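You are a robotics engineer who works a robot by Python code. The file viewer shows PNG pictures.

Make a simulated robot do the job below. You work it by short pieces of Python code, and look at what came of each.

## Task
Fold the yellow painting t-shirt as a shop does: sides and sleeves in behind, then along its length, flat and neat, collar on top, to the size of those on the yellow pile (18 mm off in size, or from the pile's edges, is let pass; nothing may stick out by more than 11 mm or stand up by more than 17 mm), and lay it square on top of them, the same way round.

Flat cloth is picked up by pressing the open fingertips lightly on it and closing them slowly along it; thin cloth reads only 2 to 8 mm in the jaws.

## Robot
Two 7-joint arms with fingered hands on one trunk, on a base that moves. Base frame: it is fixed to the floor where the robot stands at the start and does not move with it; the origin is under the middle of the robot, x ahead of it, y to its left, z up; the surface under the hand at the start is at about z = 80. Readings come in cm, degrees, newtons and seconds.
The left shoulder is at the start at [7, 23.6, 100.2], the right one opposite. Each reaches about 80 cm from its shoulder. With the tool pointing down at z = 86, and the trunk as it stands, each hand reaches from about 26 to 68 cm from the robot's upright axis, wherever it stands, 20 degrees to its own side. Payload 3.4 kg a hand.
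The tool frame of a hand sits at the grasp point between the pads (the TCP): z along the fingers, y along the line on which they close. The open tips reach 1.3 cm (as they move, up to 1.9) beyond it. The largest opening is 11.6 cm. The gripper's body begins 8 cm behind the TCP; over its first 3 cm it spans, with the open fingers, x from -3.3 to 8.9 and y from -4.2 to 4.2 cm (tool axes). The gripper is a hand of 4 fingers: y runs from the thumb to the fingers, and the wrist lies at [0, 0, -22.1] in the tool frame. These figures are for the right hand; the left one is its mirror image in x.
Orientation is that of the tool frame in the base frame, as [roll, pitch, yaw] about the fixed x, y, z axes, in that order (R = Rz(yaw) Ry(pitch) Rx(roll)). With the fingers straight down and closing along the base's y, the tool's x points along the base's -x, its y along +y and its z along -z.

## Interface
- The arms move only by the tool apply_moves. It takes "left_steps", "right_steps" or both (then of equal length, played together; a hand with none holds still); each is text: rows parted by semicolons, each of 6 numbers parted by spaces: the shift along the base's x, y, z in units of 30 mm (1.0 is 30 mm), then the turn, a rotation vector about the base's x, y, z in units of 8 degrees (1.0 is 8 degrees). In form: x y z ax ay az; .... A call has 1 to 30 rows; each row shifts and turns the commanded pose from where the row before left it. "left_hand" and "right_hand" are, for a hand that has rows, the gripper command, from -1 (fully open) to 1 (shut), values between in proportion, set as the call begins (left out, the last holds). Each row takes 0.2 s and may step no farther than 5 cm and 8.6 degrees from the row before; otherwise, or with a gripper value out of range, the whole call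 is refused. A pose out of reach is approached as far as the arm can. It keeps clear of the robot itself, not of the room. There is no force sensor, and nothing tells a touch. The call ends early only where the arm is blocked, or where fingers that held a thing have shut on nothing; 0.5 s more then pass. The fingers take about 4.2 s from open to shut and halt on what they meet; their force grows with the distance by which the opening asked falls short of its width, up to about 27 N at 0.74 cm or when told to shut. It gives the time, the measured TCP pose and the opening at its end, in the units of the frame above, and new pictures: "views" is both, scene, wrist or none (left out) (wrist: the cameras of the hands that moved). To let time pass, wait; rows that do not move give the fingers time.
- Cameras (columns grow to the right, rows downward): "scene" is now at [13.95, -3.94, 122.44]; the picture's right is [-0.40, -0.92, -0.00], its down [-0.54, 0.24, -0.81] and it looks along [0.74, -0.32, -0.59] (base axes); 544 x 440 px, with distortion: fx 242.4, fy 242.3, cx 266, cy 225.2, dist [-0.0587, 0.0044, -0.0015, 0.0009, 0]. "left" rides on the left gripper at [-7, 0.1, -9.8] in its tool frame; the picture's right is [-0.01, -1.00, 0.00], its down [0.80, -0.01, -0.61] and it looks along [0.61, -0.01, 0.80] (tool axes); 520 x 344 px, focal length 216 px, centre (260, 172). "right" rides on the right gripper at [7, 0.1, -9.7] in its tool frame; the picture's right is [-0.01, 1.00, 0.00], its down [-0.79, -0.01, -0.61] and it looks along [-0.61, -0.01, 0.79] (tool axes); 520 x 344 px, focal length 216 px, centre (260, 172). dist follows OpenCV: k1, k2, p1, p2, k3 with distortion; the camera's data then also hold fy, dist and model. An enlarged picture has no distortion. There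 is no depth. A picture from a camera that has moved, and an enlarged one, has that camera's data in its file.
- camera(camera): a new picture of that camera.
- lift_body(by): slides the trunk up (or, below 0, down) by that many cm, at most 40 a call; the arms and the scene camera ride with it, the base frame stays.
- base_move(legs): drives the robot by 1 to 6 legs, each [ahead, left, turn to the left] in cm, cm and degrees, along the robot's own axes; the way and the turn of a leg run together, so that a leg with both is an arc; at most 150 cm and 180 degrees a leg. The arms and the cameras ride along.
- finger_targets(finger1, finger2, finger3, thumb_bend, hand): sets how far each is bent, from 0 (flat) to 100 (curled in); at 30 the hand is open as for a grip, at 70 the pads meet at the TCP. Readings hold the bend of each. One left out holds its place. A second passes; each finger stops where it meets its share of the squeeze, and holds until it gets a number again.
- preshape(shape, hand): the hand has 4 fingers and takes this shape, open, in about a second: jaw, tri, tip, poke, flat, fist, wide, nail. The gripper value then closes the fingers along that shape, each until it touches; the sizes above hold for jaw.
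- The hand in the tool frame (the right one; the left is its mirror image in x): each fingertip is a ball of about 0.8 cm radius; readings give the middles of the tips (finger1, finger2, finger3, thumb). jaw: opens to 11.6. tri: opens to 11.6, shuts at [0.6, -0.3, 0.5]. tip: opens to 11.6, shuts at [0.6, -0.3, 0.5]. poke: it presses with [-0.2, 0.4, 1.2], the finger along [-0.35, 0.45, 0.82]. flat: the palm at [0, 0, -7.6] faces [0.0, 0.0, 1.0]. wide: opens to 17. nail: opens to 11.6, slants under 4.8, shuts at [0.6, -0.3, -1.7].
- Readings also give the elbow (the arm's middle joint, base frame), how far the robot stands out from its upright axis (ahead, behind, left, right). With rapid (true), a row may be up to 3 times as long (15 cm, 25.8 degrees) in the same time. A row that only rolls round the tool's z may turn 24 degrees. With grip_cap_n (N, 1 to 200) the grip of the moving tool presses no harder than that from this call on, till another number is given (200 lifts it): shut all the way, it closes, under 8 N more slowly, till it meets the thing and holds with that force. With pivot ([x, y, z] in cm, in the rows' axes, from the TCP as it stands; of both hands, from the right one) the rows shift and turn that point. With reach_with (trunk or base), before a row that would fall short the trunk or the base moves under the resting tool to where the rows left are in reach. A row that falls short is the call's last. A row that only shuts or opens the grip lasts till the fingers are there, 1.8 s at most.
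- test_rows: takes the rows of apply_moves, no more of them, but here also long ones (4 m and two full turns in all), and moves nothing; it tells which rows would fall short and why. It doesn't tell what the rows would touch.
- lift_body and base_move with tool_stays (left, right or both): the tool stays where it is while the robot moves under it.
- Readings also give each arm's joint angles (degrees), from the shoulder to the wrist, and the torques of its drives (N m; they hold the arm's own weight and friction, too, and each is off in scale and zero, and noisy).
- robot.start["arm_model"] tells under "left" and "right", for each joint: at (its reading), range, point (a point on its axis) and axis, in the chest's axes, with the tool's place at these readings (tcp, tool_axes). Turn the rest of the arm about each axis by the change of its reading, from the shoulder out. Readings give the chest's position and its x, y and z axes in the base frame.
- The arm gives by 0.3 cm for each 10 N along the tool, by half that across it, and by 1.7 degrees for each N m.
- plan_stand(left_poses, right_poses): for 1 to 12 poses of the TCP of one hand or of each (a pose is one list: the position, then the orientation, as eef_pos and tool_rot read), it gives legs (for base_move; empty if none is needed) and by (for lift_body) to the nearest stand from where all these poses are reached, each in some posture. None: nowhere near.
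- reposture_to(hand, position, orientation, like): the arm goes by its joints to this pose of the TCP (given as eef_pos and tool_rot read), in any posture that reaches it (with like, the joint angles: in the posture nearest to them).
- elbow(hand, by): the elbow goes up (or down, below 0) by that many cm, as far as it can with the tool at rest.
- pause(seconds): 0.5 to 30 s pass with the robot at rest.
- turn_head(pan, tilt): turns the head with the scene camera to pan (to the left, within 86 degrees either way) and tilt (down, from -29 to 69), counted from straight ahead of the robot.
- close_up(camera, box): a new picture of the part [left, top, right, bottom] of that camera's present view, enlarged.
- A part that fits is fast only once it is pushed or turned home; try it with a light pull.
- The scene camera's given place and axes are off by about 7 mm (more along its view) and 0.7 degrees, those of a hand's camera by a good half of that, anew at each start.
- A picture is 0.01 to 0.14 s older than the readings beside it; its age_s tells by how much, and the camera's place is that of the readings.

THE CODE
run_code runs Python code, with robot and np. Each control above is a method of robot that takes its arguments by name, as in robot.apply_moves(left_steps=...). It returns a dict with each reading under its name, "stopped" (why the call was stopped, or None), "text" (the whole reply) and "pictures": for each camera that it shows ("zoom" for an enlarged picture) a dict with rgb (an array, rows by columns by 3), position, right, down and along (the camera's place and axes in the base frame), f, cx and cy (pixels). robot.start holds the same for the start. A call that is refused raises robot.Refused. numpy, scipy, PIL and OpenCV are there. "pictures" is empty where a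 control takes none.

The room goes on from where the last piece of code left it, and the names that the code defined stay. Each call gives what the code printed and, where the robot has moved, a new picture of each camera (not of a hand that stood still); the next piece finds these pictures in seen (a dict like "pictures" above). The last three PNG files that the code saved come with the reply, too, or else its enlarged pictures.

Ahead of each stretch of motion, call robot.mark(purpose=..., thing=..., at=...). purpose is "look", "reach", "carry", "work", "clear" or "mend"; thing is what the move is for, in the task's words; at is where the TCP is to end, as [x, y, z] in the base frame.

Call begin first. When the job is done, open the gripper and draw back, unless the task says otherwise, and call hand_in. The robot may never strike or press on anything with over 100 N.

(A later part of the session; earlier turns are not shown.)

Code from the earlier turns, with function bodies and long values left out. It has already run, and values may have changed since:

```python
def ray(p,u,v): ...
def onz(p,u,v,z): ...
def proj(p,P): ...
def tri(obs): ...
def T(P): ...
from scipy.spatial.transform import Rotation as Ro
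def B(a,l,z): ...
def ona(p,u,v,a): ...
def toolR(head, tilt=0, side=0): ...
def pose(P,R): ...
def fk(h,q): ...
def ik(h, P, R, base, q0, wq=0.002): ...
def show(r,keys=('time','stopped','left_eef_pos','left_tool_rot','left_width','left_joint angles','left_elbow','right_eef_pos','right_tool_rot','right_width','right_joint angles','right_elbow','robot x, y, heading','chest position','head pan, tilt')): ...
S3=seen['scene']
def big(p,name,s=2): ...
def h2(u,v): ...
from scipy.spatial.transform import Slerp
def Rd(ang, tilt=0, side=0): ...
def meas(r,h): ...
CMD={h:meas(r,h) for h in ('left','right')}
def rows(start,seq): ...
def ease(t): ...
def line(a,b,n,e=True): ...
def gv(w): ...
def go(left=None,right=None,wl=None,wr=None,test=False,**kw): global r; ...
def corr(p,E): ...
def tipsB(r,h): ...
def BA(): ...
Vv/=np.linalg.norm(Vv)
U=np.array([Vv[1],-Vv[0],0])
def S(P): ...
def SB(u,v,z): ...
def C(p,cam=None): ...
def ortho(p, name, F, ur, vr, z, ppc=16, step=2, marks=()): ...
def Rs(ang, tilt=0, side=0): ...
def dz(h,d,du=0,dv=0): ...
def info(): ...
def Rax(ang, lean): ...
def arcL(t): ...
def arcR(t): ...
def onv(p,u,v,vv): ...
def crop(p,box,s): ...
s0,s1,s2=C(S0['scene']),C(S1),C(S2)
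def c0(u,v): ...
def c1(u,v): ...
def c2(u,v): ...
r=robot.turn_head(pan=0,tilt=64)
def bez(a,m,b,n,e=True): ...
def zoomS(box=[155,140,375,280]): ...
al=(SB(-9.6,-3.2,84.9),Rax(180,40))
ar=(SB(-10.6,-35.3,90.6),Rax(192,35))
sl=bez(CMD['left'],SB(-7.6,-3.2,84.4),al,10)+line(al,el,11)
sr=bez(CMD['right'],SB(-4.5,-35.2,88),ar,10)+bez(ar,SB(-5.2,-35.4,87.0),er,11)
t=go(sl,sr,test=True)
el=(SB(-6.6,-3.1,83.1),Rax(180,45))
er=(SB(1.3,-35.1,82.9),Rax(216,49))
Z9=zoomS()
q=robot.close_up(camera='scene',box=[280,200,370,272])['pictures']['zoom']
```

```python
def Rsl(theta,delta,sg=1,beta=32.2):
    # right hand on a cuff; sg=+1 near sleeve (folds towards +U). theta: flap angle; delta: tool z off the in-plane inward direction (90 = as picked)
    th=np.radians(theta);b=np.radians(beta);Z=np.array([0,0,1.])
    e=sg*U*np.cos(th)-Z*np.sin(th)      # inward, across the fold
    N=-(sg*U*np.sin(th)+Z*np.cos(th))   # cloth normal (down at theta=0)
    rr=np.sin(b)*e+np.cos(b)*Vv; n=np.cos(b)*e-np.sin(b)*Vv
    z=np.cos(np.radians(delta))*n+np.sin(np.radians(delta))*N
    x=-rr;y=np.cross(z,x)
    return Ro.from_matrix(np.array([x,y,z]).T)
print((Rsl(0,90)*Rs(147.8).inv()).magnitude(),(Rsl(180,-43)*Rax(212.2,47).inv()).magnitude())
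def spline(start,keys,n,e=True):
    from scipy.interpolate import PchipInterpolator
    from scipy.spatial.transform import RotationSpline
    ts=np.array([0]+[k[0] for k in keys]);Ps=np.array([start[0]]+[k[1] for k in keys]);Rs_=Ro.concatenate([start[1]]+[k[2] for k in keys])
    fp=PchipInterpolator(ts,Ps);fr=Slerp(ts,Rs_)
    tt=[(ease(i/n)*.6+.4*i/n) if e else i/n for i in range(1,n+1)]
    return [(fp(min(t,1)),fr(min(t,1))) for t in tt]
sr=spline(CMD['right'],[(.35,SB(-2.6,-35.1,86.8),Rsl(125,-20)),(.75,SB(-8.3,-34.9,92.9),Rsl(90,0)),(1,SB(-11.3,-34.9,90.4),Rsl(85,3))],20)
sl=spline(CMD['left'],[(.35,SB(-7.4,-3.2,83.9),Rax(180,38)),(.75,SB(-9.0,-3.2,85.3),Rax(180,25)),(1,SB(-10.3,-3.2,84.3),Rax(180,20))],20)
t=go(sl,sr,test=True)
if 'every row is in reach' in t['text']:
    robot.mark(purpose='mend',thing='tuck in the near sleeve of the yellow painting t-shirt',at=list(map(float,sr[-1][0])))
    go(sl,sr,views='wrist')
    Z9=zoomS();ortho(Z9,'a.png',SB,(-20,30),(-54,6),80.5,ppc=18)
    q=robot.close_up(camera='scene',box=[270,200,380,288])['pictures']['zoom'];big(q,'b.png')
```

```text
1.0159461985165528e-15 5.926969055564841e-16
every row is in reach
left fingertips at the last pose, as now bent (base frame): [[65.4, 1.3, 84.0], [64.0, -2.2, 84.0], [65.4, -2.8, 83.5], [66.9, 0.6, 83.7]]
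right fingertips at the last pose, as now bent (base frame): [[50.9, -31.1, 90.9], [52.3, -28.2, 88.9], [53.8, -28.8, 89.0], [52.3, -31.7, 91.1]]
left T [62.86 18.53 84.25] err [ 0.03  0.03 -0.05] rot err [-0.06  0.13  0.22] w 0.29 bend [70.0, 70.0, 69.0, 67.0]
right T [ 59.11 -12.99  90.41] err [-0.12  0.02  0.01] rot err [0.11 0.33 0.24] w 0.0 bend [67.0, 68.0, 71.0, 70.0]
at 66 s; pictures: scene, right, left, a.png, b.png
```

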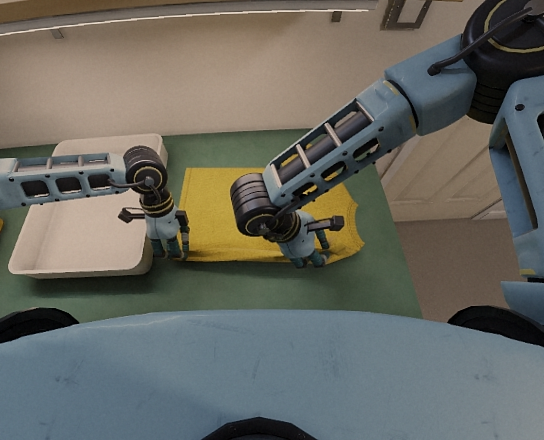

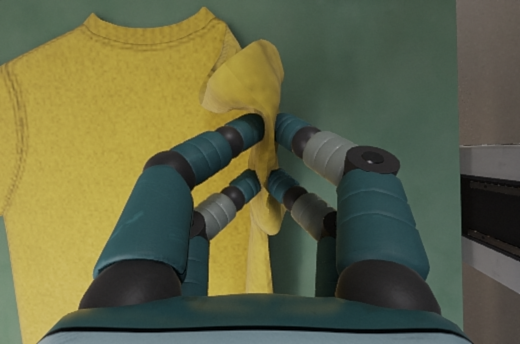

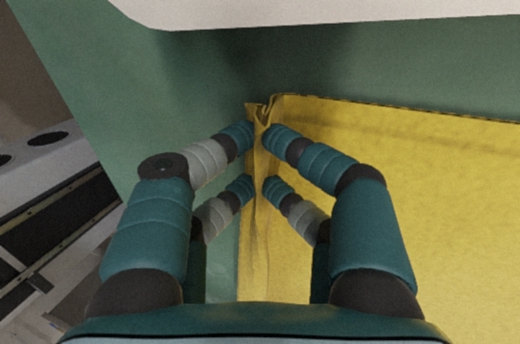

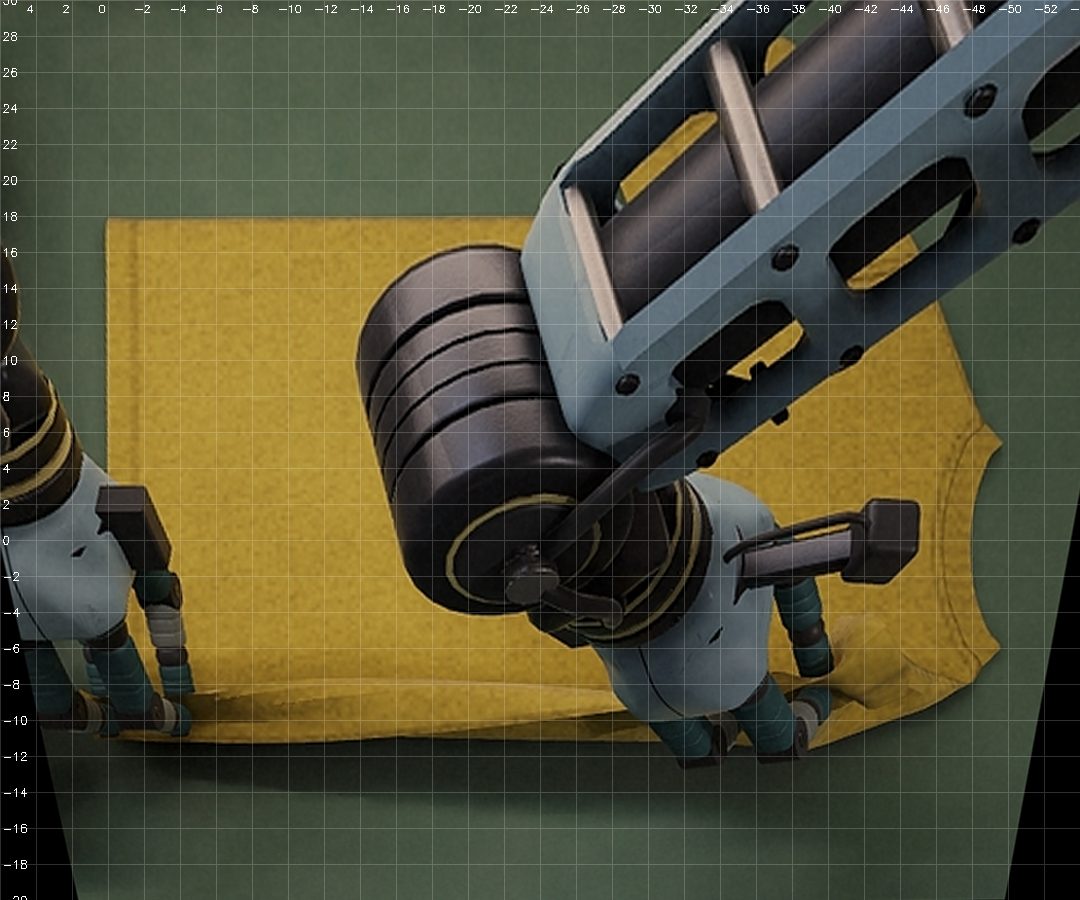

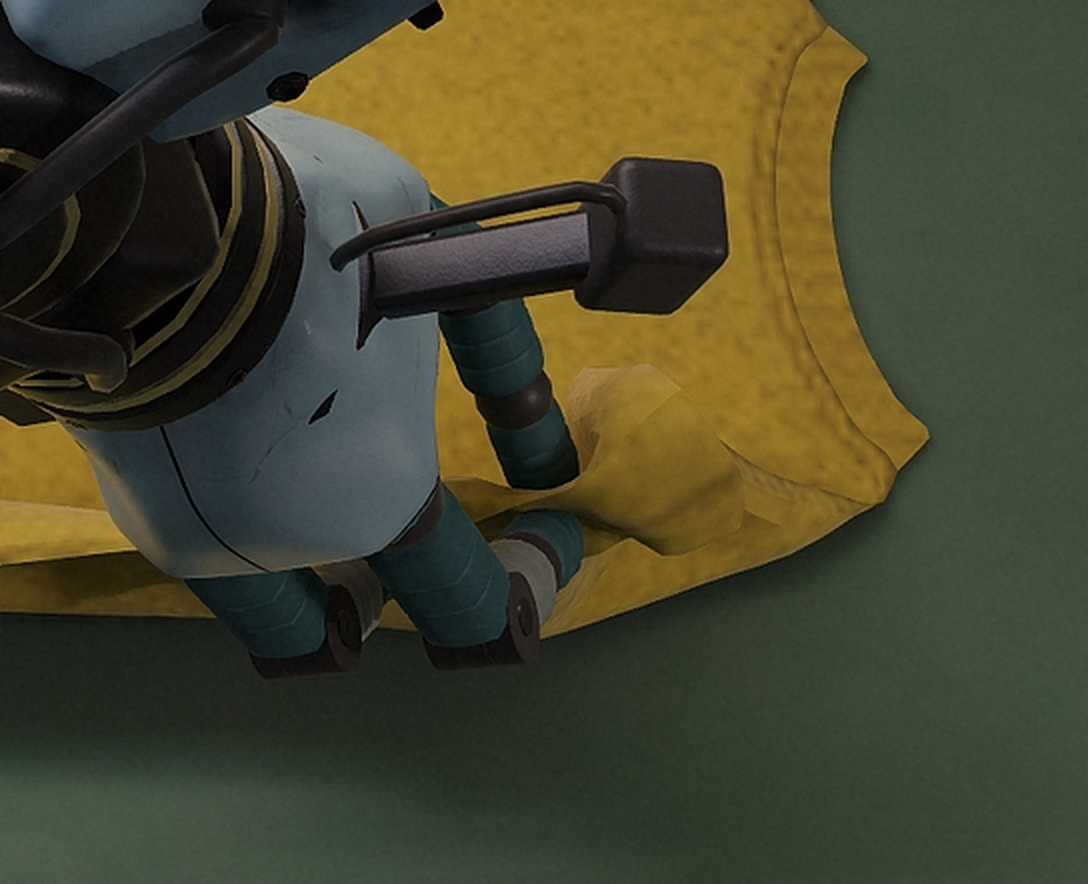

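```python
show(r);print(T(r['right_elbow']),T(r['left_elbow']))
q=robot.close_up(camera='right',box=[160,0,350,126])['pictures']['zoom'];big(q,'a.png')
q=robot.close_up(camera='left',box=[180,170,380,302])['pictures']['zoom'];big(q,'b.png')
X,e=tri([(s0,361,30),(C(S3),530,154)]);print('wall shelf front corner',T(X),e)
```

```text
time 65.4 
stopped None 
left_eef_pos [65.53, -0.77, 84.25] [62.86 18.53 84.25]
left_tool_rot [159.9, -0.1, -111.6] 
left_width 0.29 
left_joint angles [82.6, 57.0, -110.5, 118.4, -88.8, 78.4, 59.0] 
left_elbow [67.6, 24.2, 116.9] 
right_eef_pos [52.68, -29.8, 90.41] [ 59.11 -12.99  90.41]
right_tool_rot [-177.5, -32.1, -114.5] 
right_width 0.0 
right_joint angles [106.7, 5.0, -122.5, 118.9, -79.8, 86.2, 108.8] 
right_elbow [52.7, -43.6, 126.5] 
robot x, y, heading [29.21, -9.69, -20.4] 
chest position [29.73, -9.62, 120.08] 
head pan, tilt [-0.1, 64.0] 
[ 63.19 -26.18 126.5 ] [ 57.5   43.01 116.9 ]
wall shelf front corner [ 80.12 -29.39 126.66] [0.05, 0.05]
at 69 s; pictures: a.png, b.png
```

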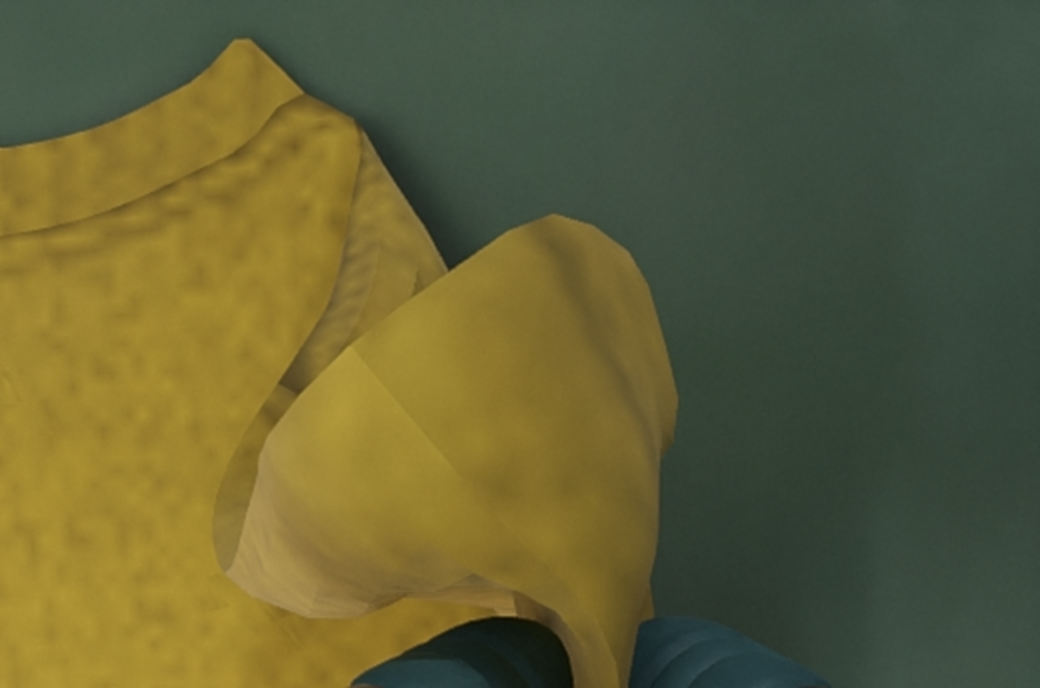

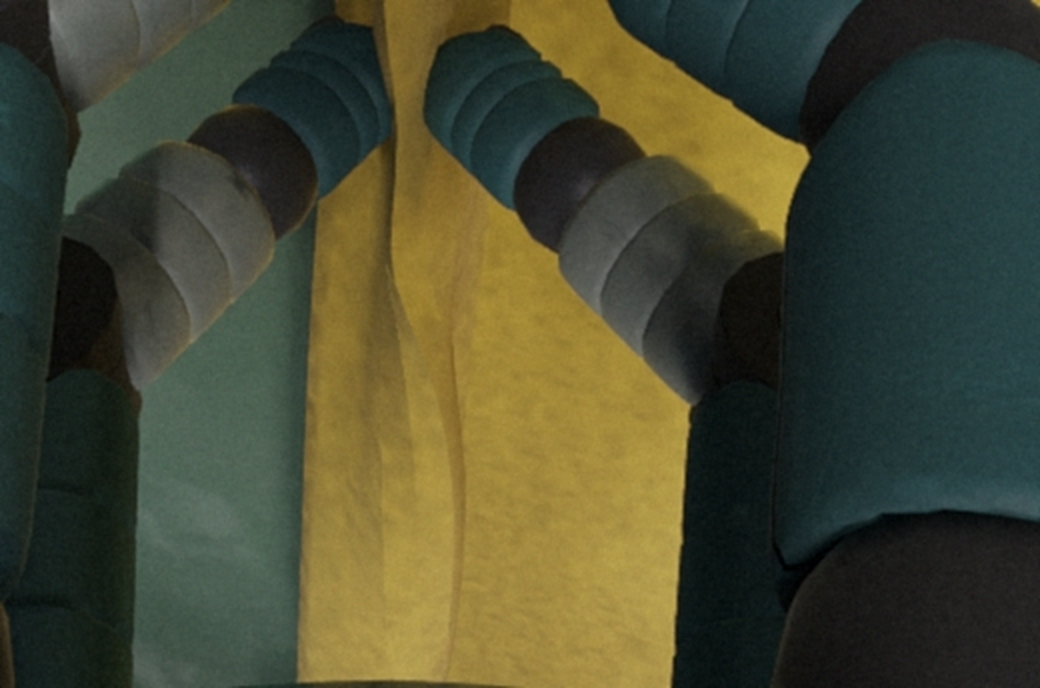

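```python
sr=spline(CMD['right'],[(.5,SB(-15.8,-35.3,86.8),Rsl(45,45)),(1,SB(-19.7,-35.6,83.0),Rsl(8,83))],14)
sl=spline(CMD['left'],[(.5,SB(-11.3,-3.2,83.6),Rax(180,12)),(1,SB(-12.2,-3.2,82.7),Rax(180,6))],14)
t=go(sl,sr,test=True)
if 'every row is in reach' in t['text']:
    robot.mark(purpose='mend',thing='tuck in the near sleeve of the yellow painting t-shirt',at=list(map(float,sr[-1][0])))
    go(sl,sr,views='wrist');big(r['pictures']['right'],'b.png')
    Z9=zoomS([155,150,385,310]);ortho(Z9,'a.png',SB,(-26,24),(-54,6),80.5,ppc=18)
```

```text
every row is in reach
left fingertips at the last pose, as now bent (base frame): [[63.7, 2.0, 82.2], [62.3, -1.6, 82.2], [63.8, -2.2, 82.1], [65.3, 1.3, 82.3]]
right fingertips at the last pose, as now bent (base frame): [[42.4, -27.5, 82.6], [45.6, -25.5, 82.3], [46.5, -26.7, 82.3], [43.4, -28.8, 82.7]]
left T [60.91 18.61 82.71] err [-0.03 -0.05  0.01] rot err [-0.19  0.07 -0.08] w 0.29 bend [70.0, 70.0, 69.0, 68.0]
right T [ 50.76 -13.01  82.93] err [-0.04  0.   -0.07] rot err [-0.09 -0.01  0.27] w 0.0 bend [67.0, 68.0, 71.0, 70.0]
at 77 s; pictures: scene, right, left, b.png, a.png
```

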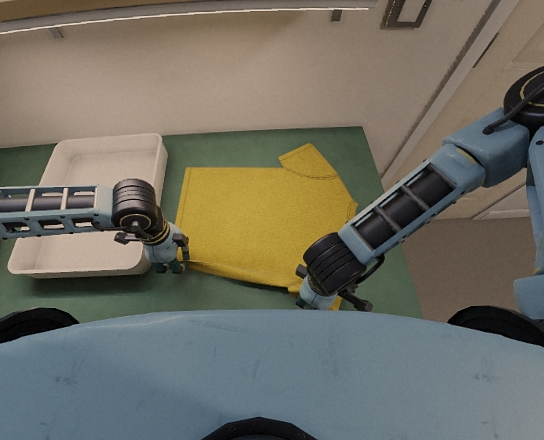

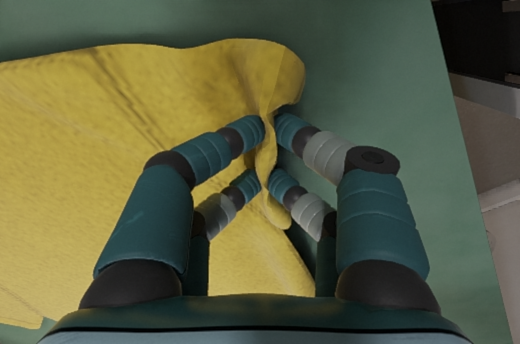

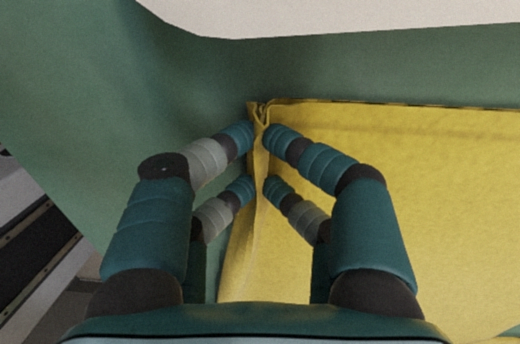

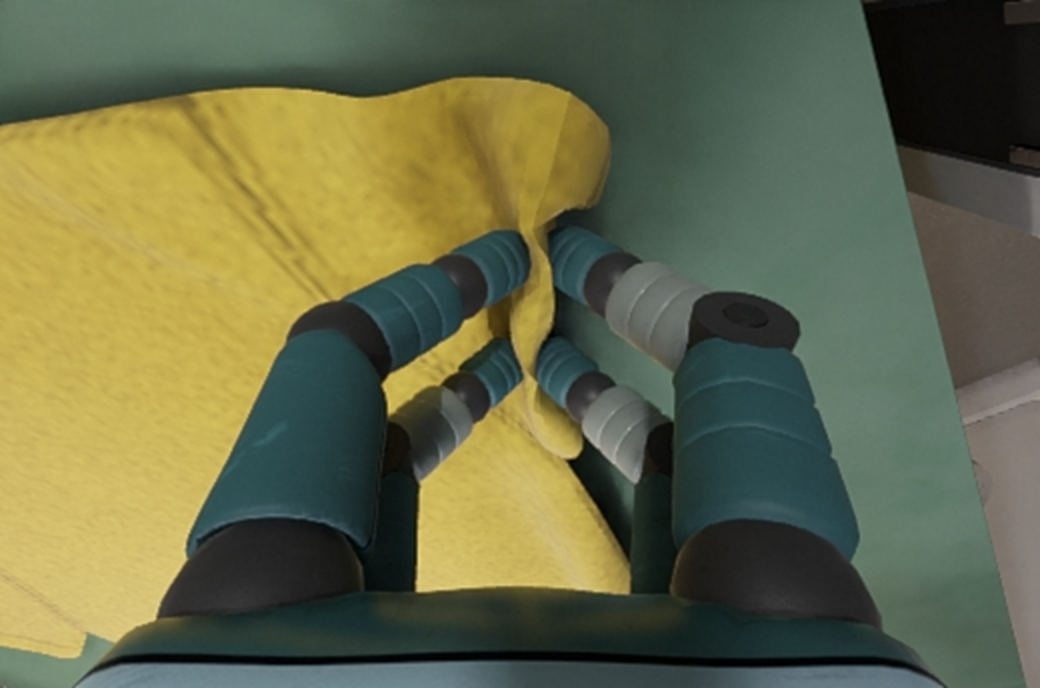

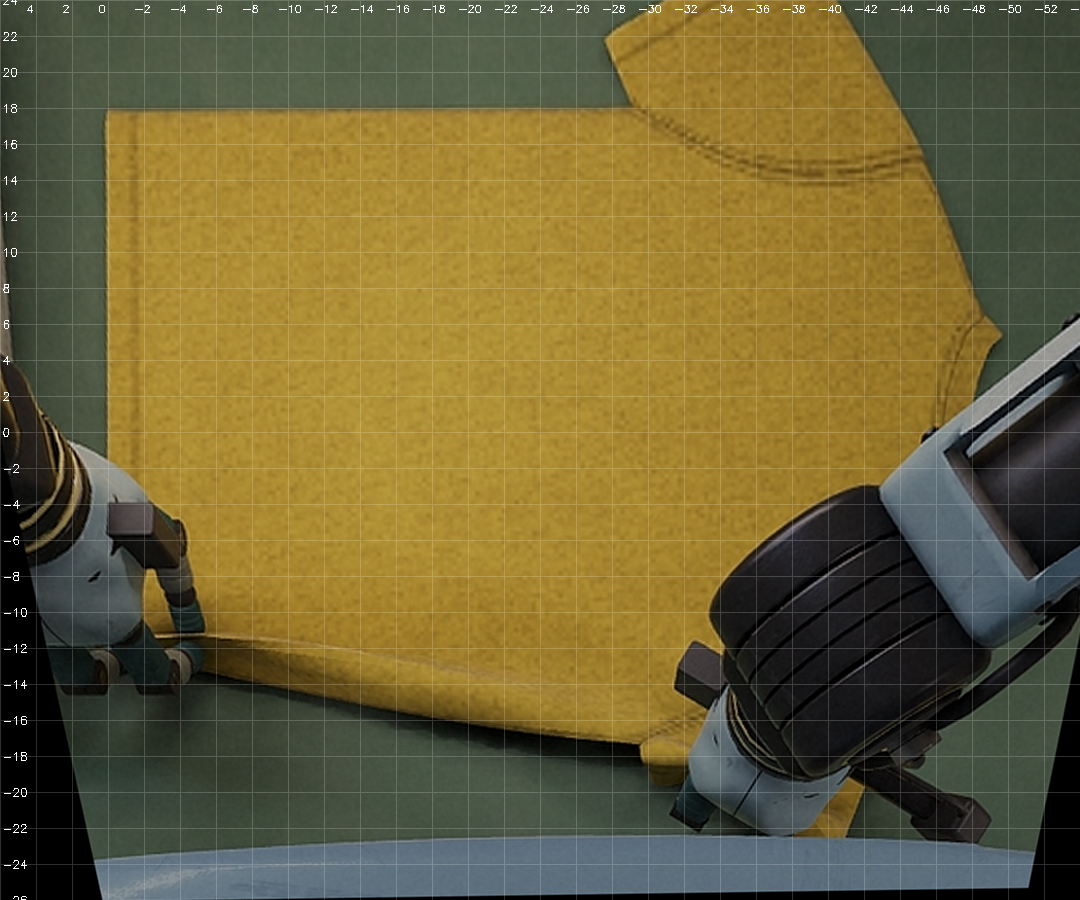

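```python
sr=spline(CMD['right'],[(.22,SB(-15.8,-35.6,87.6),Rax(163,5)),(.45,SB(-9.3,-35.6,90.1),Rax(181,11)),(.75,SB(-4.2,-35.4,86.5),Rax(200,32)),(1,SB(-0.9,-35.2,83.1),Rax(212.2,47))],24)
sl=spline(CMD['left'],[(.22,SB(-11.3,-3.2,84.0),Rax(180,9)),(.45,SB(-9.7,-3.2,84.8),Rax(180,15)),(.75,SB(-8.0,-3.2,84.0),Rax(180,33)),(1,SB(-6.9,-3.2,83.2),Rax(180,45))],24)
t=go(sl,sr,test=True)
if 'every row is in reach' in t['text']:
    robot.mark(purpose='work',thing='fold near side and sleeve of the yellow painting t-shirt',at=list(map(float,sr[-1][0])))
    go(sl,sr,views='wrist')
    Z9=zoomS();ortho(Z9,'a.png',SB,(-20,30),(-54,6),80.5,ppc=18)
    q=robot.close_up(camera='scene',box=[280,200,370,272])['pictures']['zoom'];big(q,'b.png')
```

```text
every row is in reach
left fingertips at the last pose, as now bent (base frame): [[68.5, 0.1, 83.3], [67.1, -3.5, 83.3], [68.2, -3.9, 82.2], [69.7, -0.6, 82.3]]
right fingertips at the last pose, as now bent (base frame): [[61.5, -36.1, 83.6], [61.0, -32.3, 83.4], [62.0, -32.1, 82.4], [62.6, -35.7, 82.5]]
left T [66.28 18.19 83.21] err [ 0.06 -0.03  0.01] rot err [-0.24 -0.33  0.22] w 0.3 bend [69.0, 70.0, 70.0, 68.0]
right T [ 69.56 -14.11  83.02] err [-0.01  0.05 -0.08] rot err [-0.06 -0.21  0.02] w 0.0 bend [66.0, 68.0, 71.0, 70.0]
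at 87 s; pictures: scene, right, left, a.png, b.png
```

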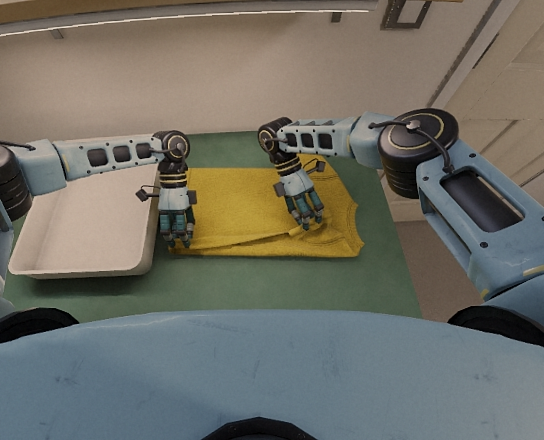

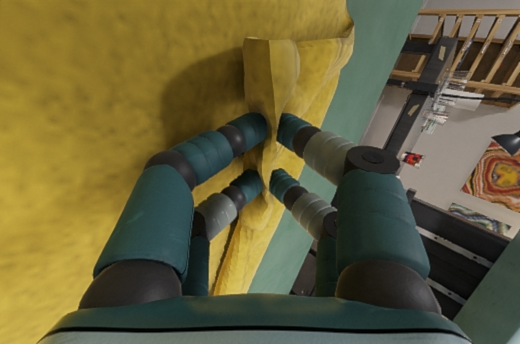

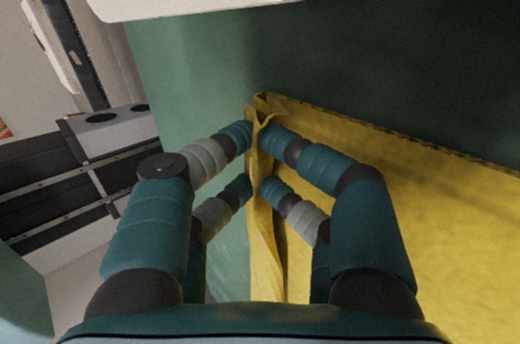

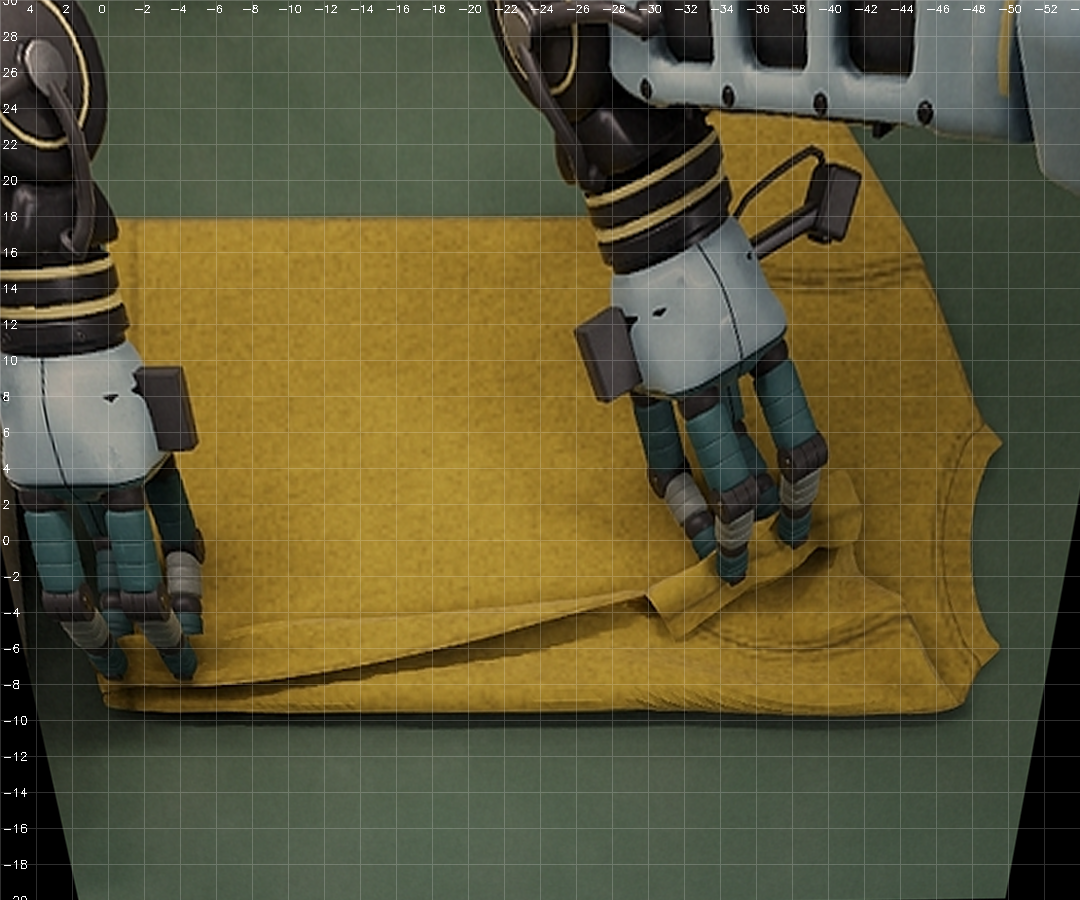

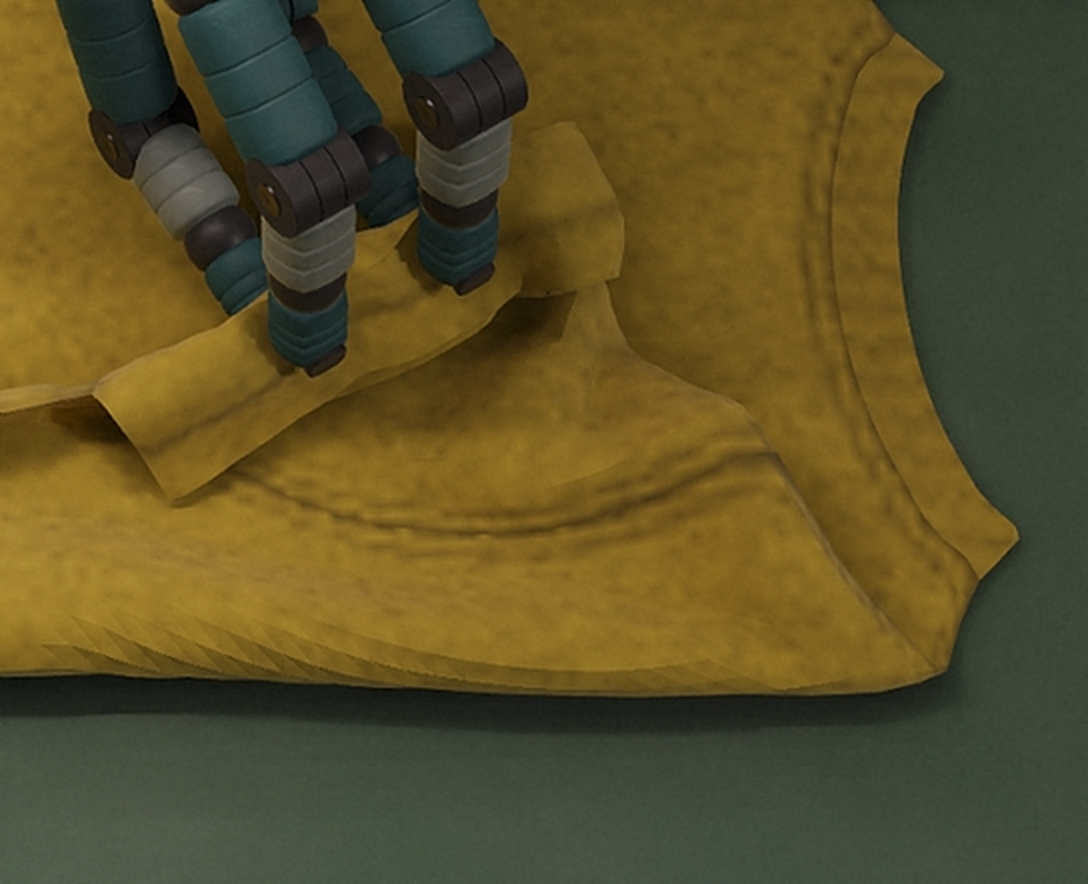

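```python
robot.mark(purpose='clear',thing='near side and sleeve of the yellow painting t-shirt',at=list(map(float,dz('right',.7,.6,.4)[0])))
a=dz('left',0.7,0.7);b=dz('right',0.8,0.6,0.4)
go(line(CMD['left'],a,6),line(CMD['right'],b,6),wl=3.2,wr=3.2,views='wrist')
Z9=zoomS();ortho(Z9,'a.png',SB,(-20,30),(-54,6),80.5,ppc=18)
q=robot.close_up(camera='left',box=[190,70,350,176])['pictures']['zoom'];big(q,'b.png')
big(r['pictures']['right'],'c.png')
```

```text
left T [66.95 18.21 83.91] err [0.03 0.04 0.01] rot err [-0.15  0.17  0.22] w 3.33 bend [59.0, 59.0, 59.0, 58.0]
right T [ 70.2  -13.81  83.83] err [ 0.    0.   -0.07] rot err [-0.06 -0.21  0.02] w 1.86 bend [65.0, 65.0, 65.0, 63.0]
at 90 s; pictures: scene, right, left, a.png, b.png, c.png
```

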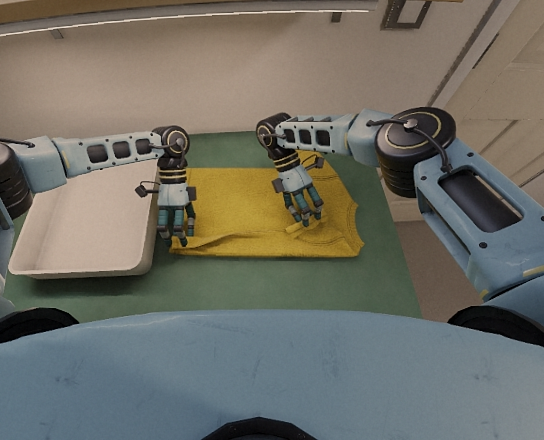

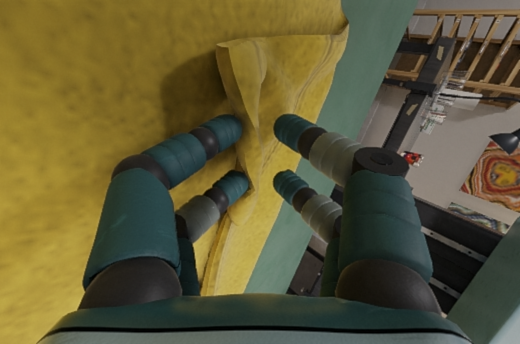

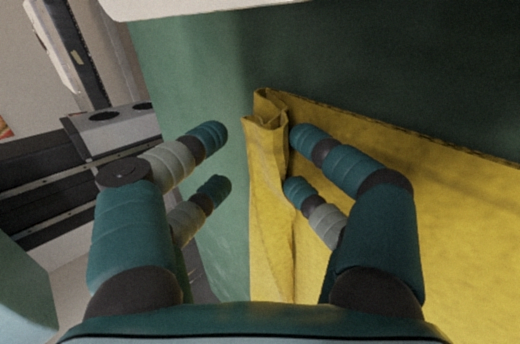

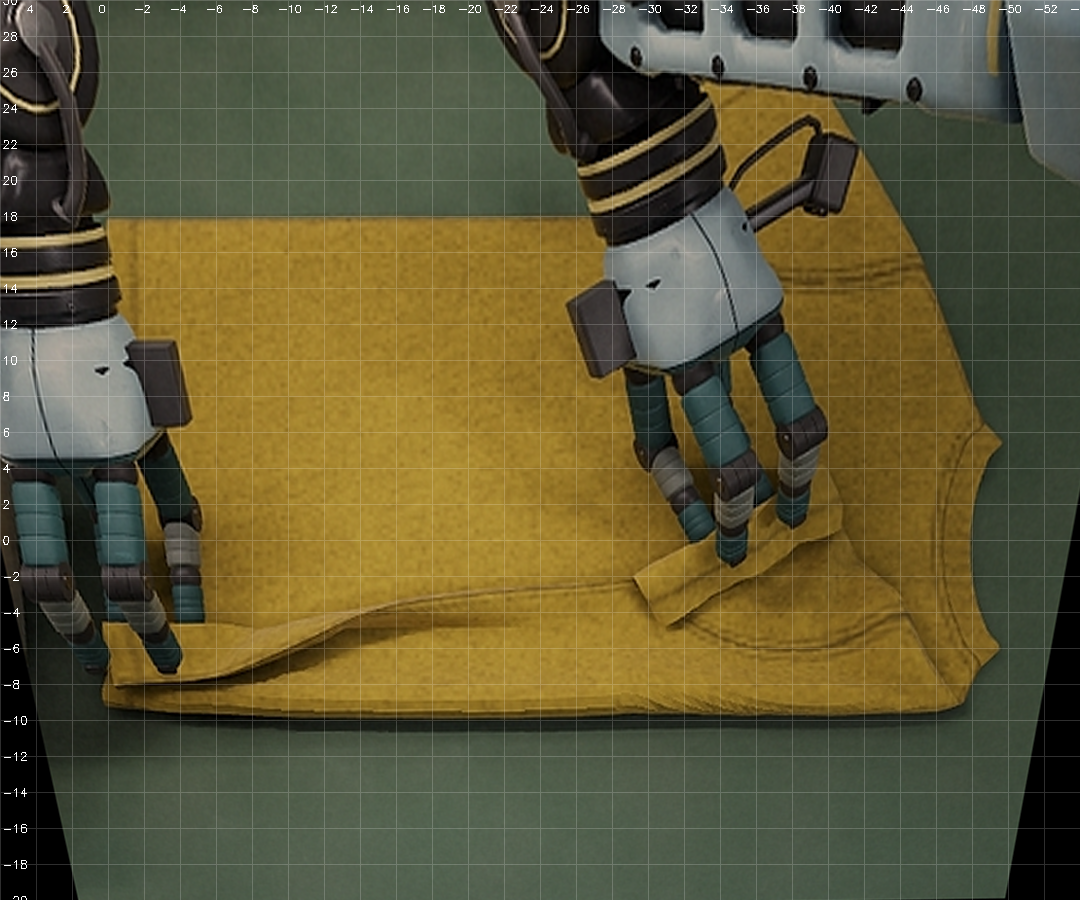

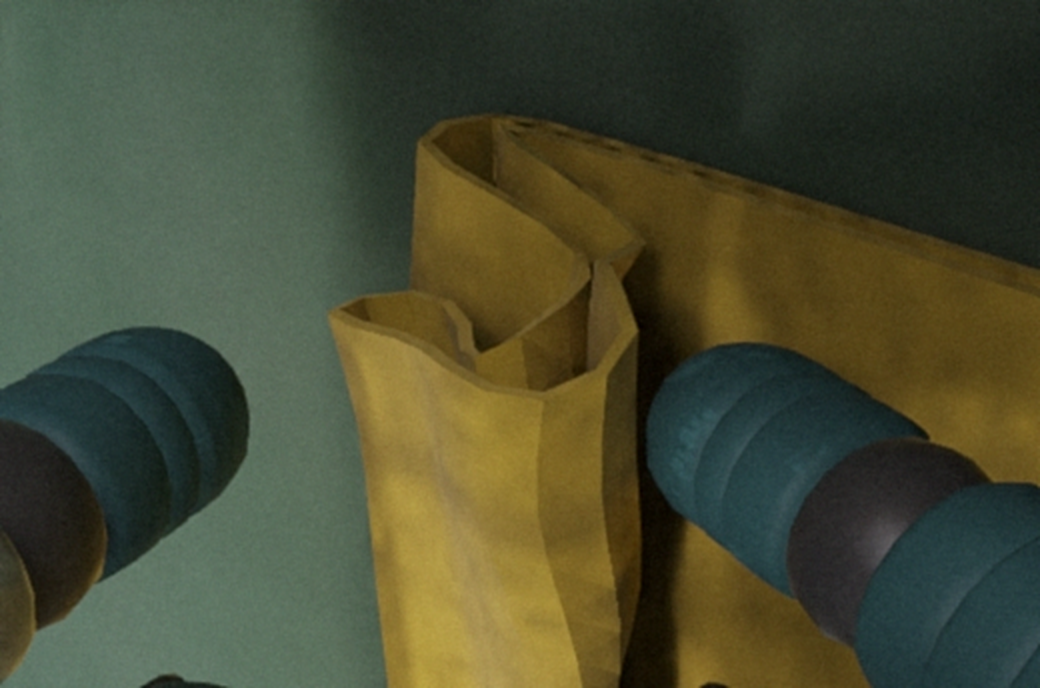

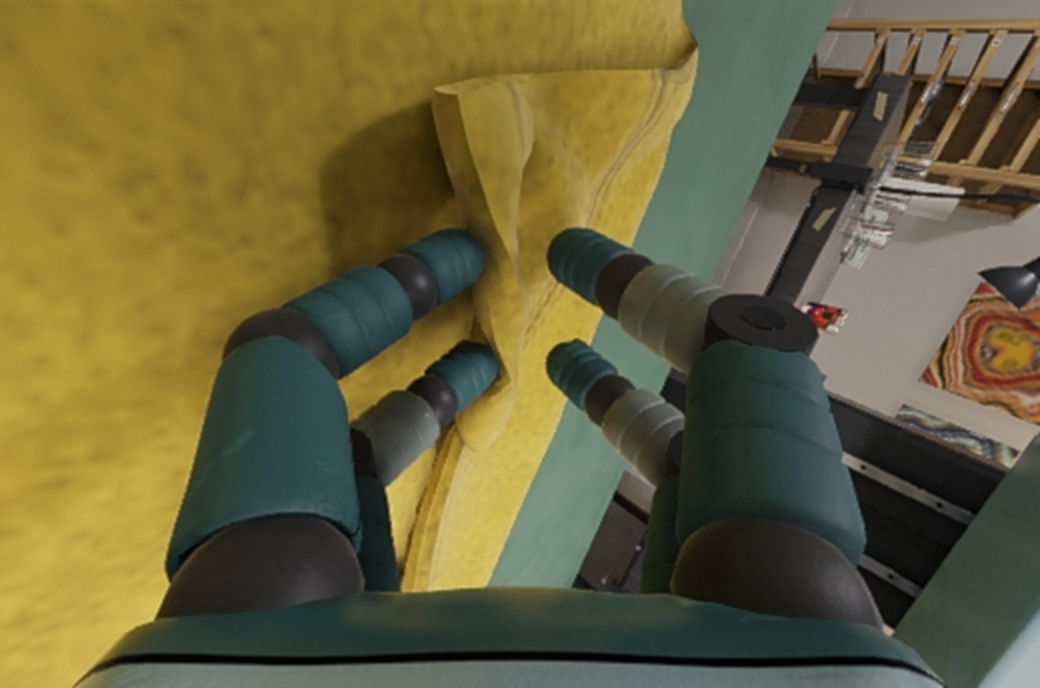

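```python
q=C(q,'left')
for uv in [(500,117),(455,120),(420,142),(500,190),(588,265),(480,352),(445,298),(331,313),(420,352),(540,393),(636,330),(643,245),(800,198),(1030,270)]: print(uv,onv(q,*h2(*uv),0),onv(q,*h2(*uv),-.3))
for h in ('left','right'): print(h,[S(p) for p in tipsB(r,h)])
R10=C(r['pictures']['right'],'right');L10=C(r['pictures']['left'],'left')
q2=C(robot.close_up(camera='scene',box=[275,190,355,255])['pictures']['zoom'],'scene');big(q2,'a.png')
q3=robot.close_up(camera='right',box=[170,20,330,240])['pictures']['zoom'];big(q3,'b.png')
q4=robot.close_up(camera='scene',box=[160,215,240,265])['pictures']['zoom'];big(q4,'c.png')
```

```text
(500, 117) [-8.95  0.   80.5 ] [-9.66 -0.3  79.74]
(455, 120) [-9.18  0.   80.9 ] [-9.9  -0.3  80.17]
(420, 142) [-8.91  0.   81.62] [-9.61 -0.3  80.95]
(500, 190) [-7.49 -0.   82.01] [-8.09 -0.3  81.37]
(588, 265) [-5.86  0.   82.73] [-6.34 -0.3  82.14]
(480, 352) [-5.33  0.   84.45] [-5.78 -0.3  83.98]
(445, 298) [-6.15  0.   83.99] [-6.65 -0.3  83.49]
(331, 313) [-6.51 -0.   84.77] [-7.04 -0.3  84.33]
(420, 352) [-5.61  0.   84.75] [-6.08 -0.3  84.3 ]
(540, 393) [-4.64  0.   84.6 ] [-5.04 -0.3  84.15]
(636, 330) [-4.84  0.   83.39] [-5.25 -0.3  82.84]
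(643, 245) [-5.83 -0.   82.09] [-6.32 -0.3  81.46]
(800, 198) [-5.61  0.   80.24] [-6.08 -0.3  79.47]
(1030, 270) [-3.47  0.   80.27] [-3.78 -0.3  79.5 ]
left [array([-8.26, -1.27, 85.3 ]), array([-8.23, -5.11, 85.33]), array([-4.87, -5.09, 81.88]), array([-4.84, -1.38, 81.89])]
right [array([ -0.34, -37.06,  84.67]), array([ -2.49, -33.92,  84.72]), array([ -0.67, -32.75,  82.44]), array([  1.35, -35.79,  82.3 ])]
at 90 s; pictures: a.png, b.png, c.png
```

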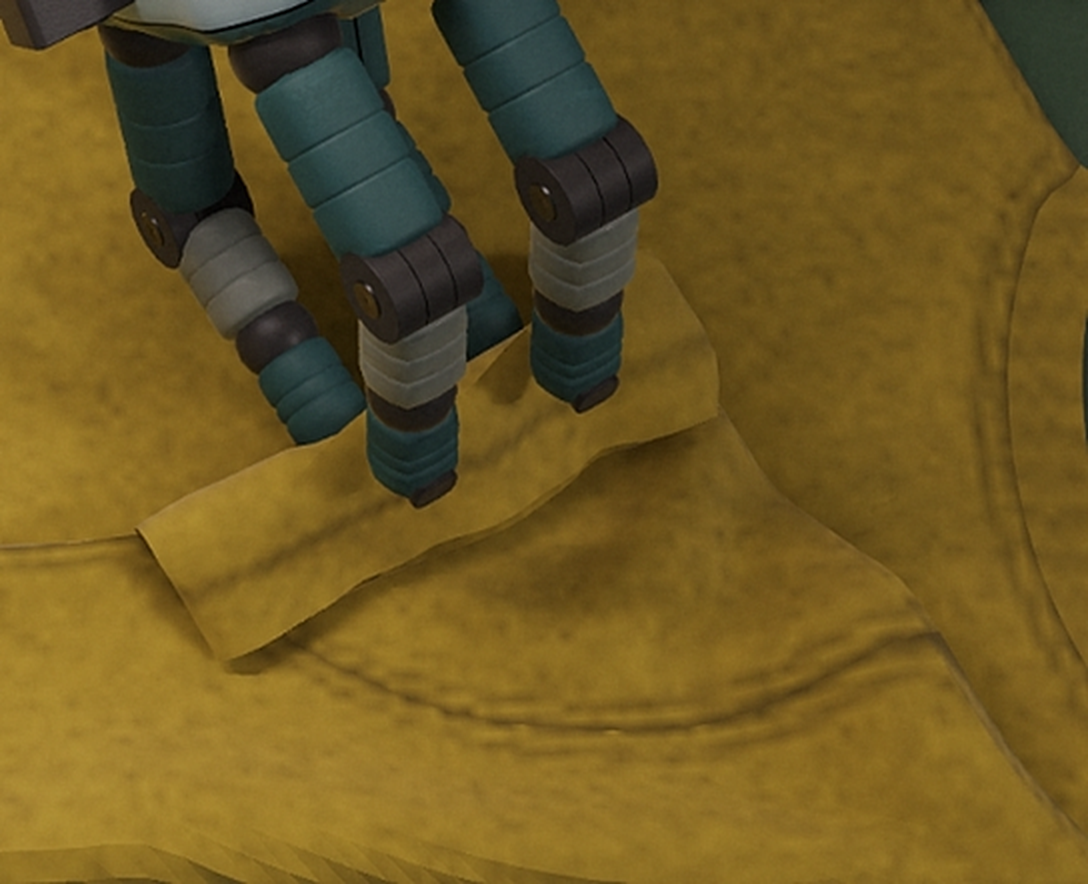

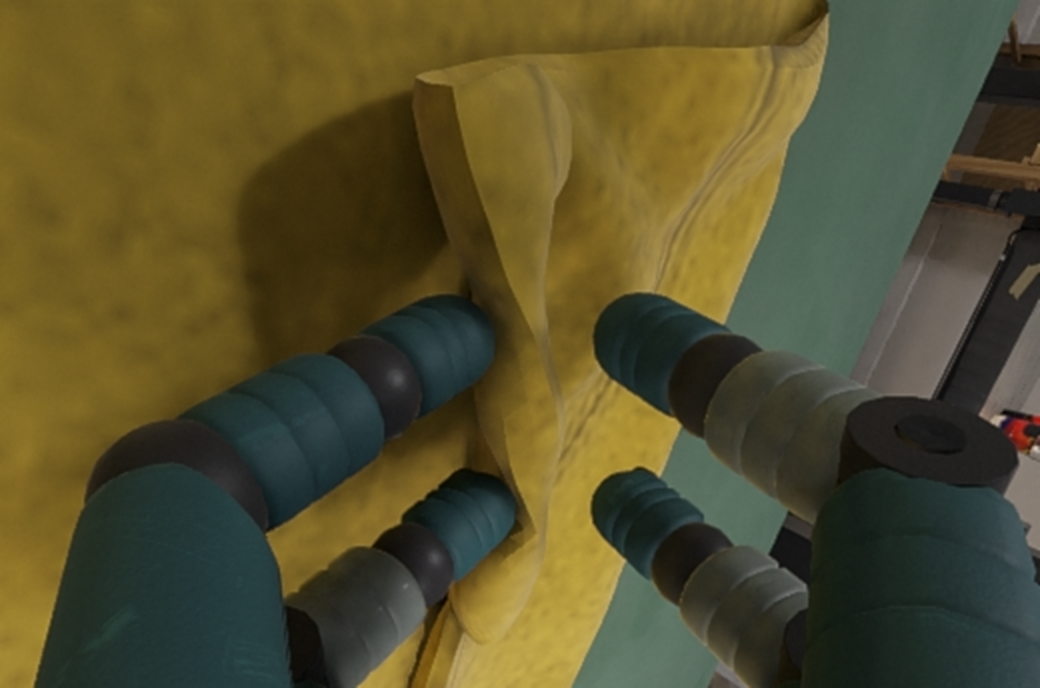

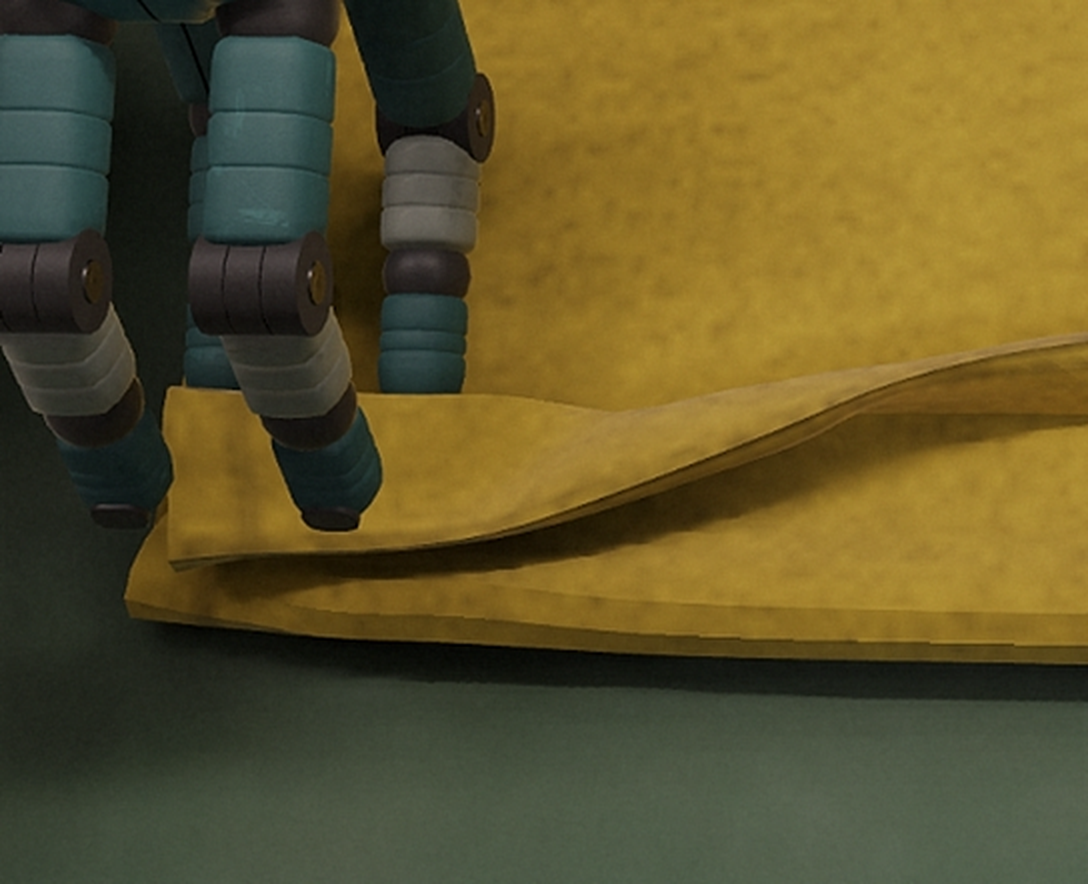

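```python
def byball(p,R,w,side=1): return (np.array(p)-R.apply([0,side*(w/2+.8),.52]),R)
def stroke(keys,n,ang,w0,w1,side=1,rate=2.76):
    # keys: (t,u,v,z,lean) of the trailing pair's middle
    from scipy.interpolate import PchipInterpolator
    K=np.array(keys,float);f=PchipInterpolator(K[:,0],K[:,1:]);o=[]
    for i in range(1,n+1):
        u,v,z,ln=f(i/n);w=w0+np.sign(w1-w0)*min(abs(w1-w0),rate*.2*i)
        o.append(byball(SB(u,v,z),Rax(ang,ln),w,side))
    return o
d=np.array([.846,.533]);p0=np.array([-1.41,-35.5])
sl=stroke([(0,-8.25,-3.2,85.3,45),(.22,-9.4,-3.2,84.6,22),(.42,-10.0,-3.2,82.6,0),(.62,-6.5,-3.2,82.2,-5),(.88,-0.5,-3.2,81.8,-5),(1,1.5,-3.2,82.6,-5)],24,180,3.3,5.0)
sr=stroke([(0,*p0,84.7,47),(.22,*(p0-2.0*d),84.2,22),(.42,*(p0-3.0*d),82.1,0),(.62,*(p0+.3*d),81.9,-5),(.88,*(p0+6.3*d),81.8,-5),(1,*(p0+8*d),82.6,-5)],24,212.2,1.9,5.0)
for s in (sl,sr): print(np.array([np.r_[S(p+R.apply([0,-3.3,.5]))] for p,R in s[::3]]))
t=go(sl,sr,test=True)
if 'every row is in reach' in t['text']:
    robot.mark(purpose='work',thing='stroke the near side and sleeve of the yellow painting t-shirt flat',at=list(map(float,sr[-1][0])))
    go(sl,sr,wl=5,wr=5,views='wrist')
    Z9=zoomS();ortho(Z9,'a.png',SB,(-20,30),(-54,6),80.5,ppc=18)
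    big(r['pictures']['left'],'b.png');big(r['pictures']['right'],'c.png')
```

```text
[[-3.93 -3.2  81.35]
 [-3.32 -3.2  81.8 ]
 [-3.25 -3.2  82.45]
 [-3.4  -3.2  82.62]
 [-1.68 -3.2  82.81]
 [ 1.07 -3.2  82.71]
 [ 4.13 -3.2  82.47]
 [ 6.74 -3.2  82.5 ]]
[[  1.56 -33.63  81.11]
 [  1.83 -33.46  81.52]
 [  1.94 -33.39  82.05]
 [  1.64 -33.58  82.11]
 [  3.   -32.73  82.44]
 [  5.25 -31.31  82.47]
 [  7.89 -29.64  82.41]
 [  9.98 -28.32  82.5 ]]
every row is in reach
left fingertips at the last pose, as now bent (base frame): [[78.0, -3.8, 82.7], [76.5, -7.3, 82.7], [81.1, -9.1, 83.1], [82.4, -5.7, 83.1]]
right fingertips at the last pose, as now bent (base frame): [[71.7, -34.2, 82.8], [70.9, -30.4, 82.8], [73.9, -29.9, 83.1], [74.8, -33.5, 83.1]]
left T [77.88 17.22 83.44] err [ 0.05 -0.04  0.03] rot err [-0.   -0.    0.12] w 5.04 bend [53.0, 53.0, 53.0, 52.0]
right T [78.89 -9.24 83.41] err [-0.12 -0.01  0.  ] rot err [-0.02  0.1  -0.08] w 5.02 bend [53.0, 53.0, 53.0, 53.0]
at 95 s; pictures: scene, right, left, a.png, b.png, c.png
```

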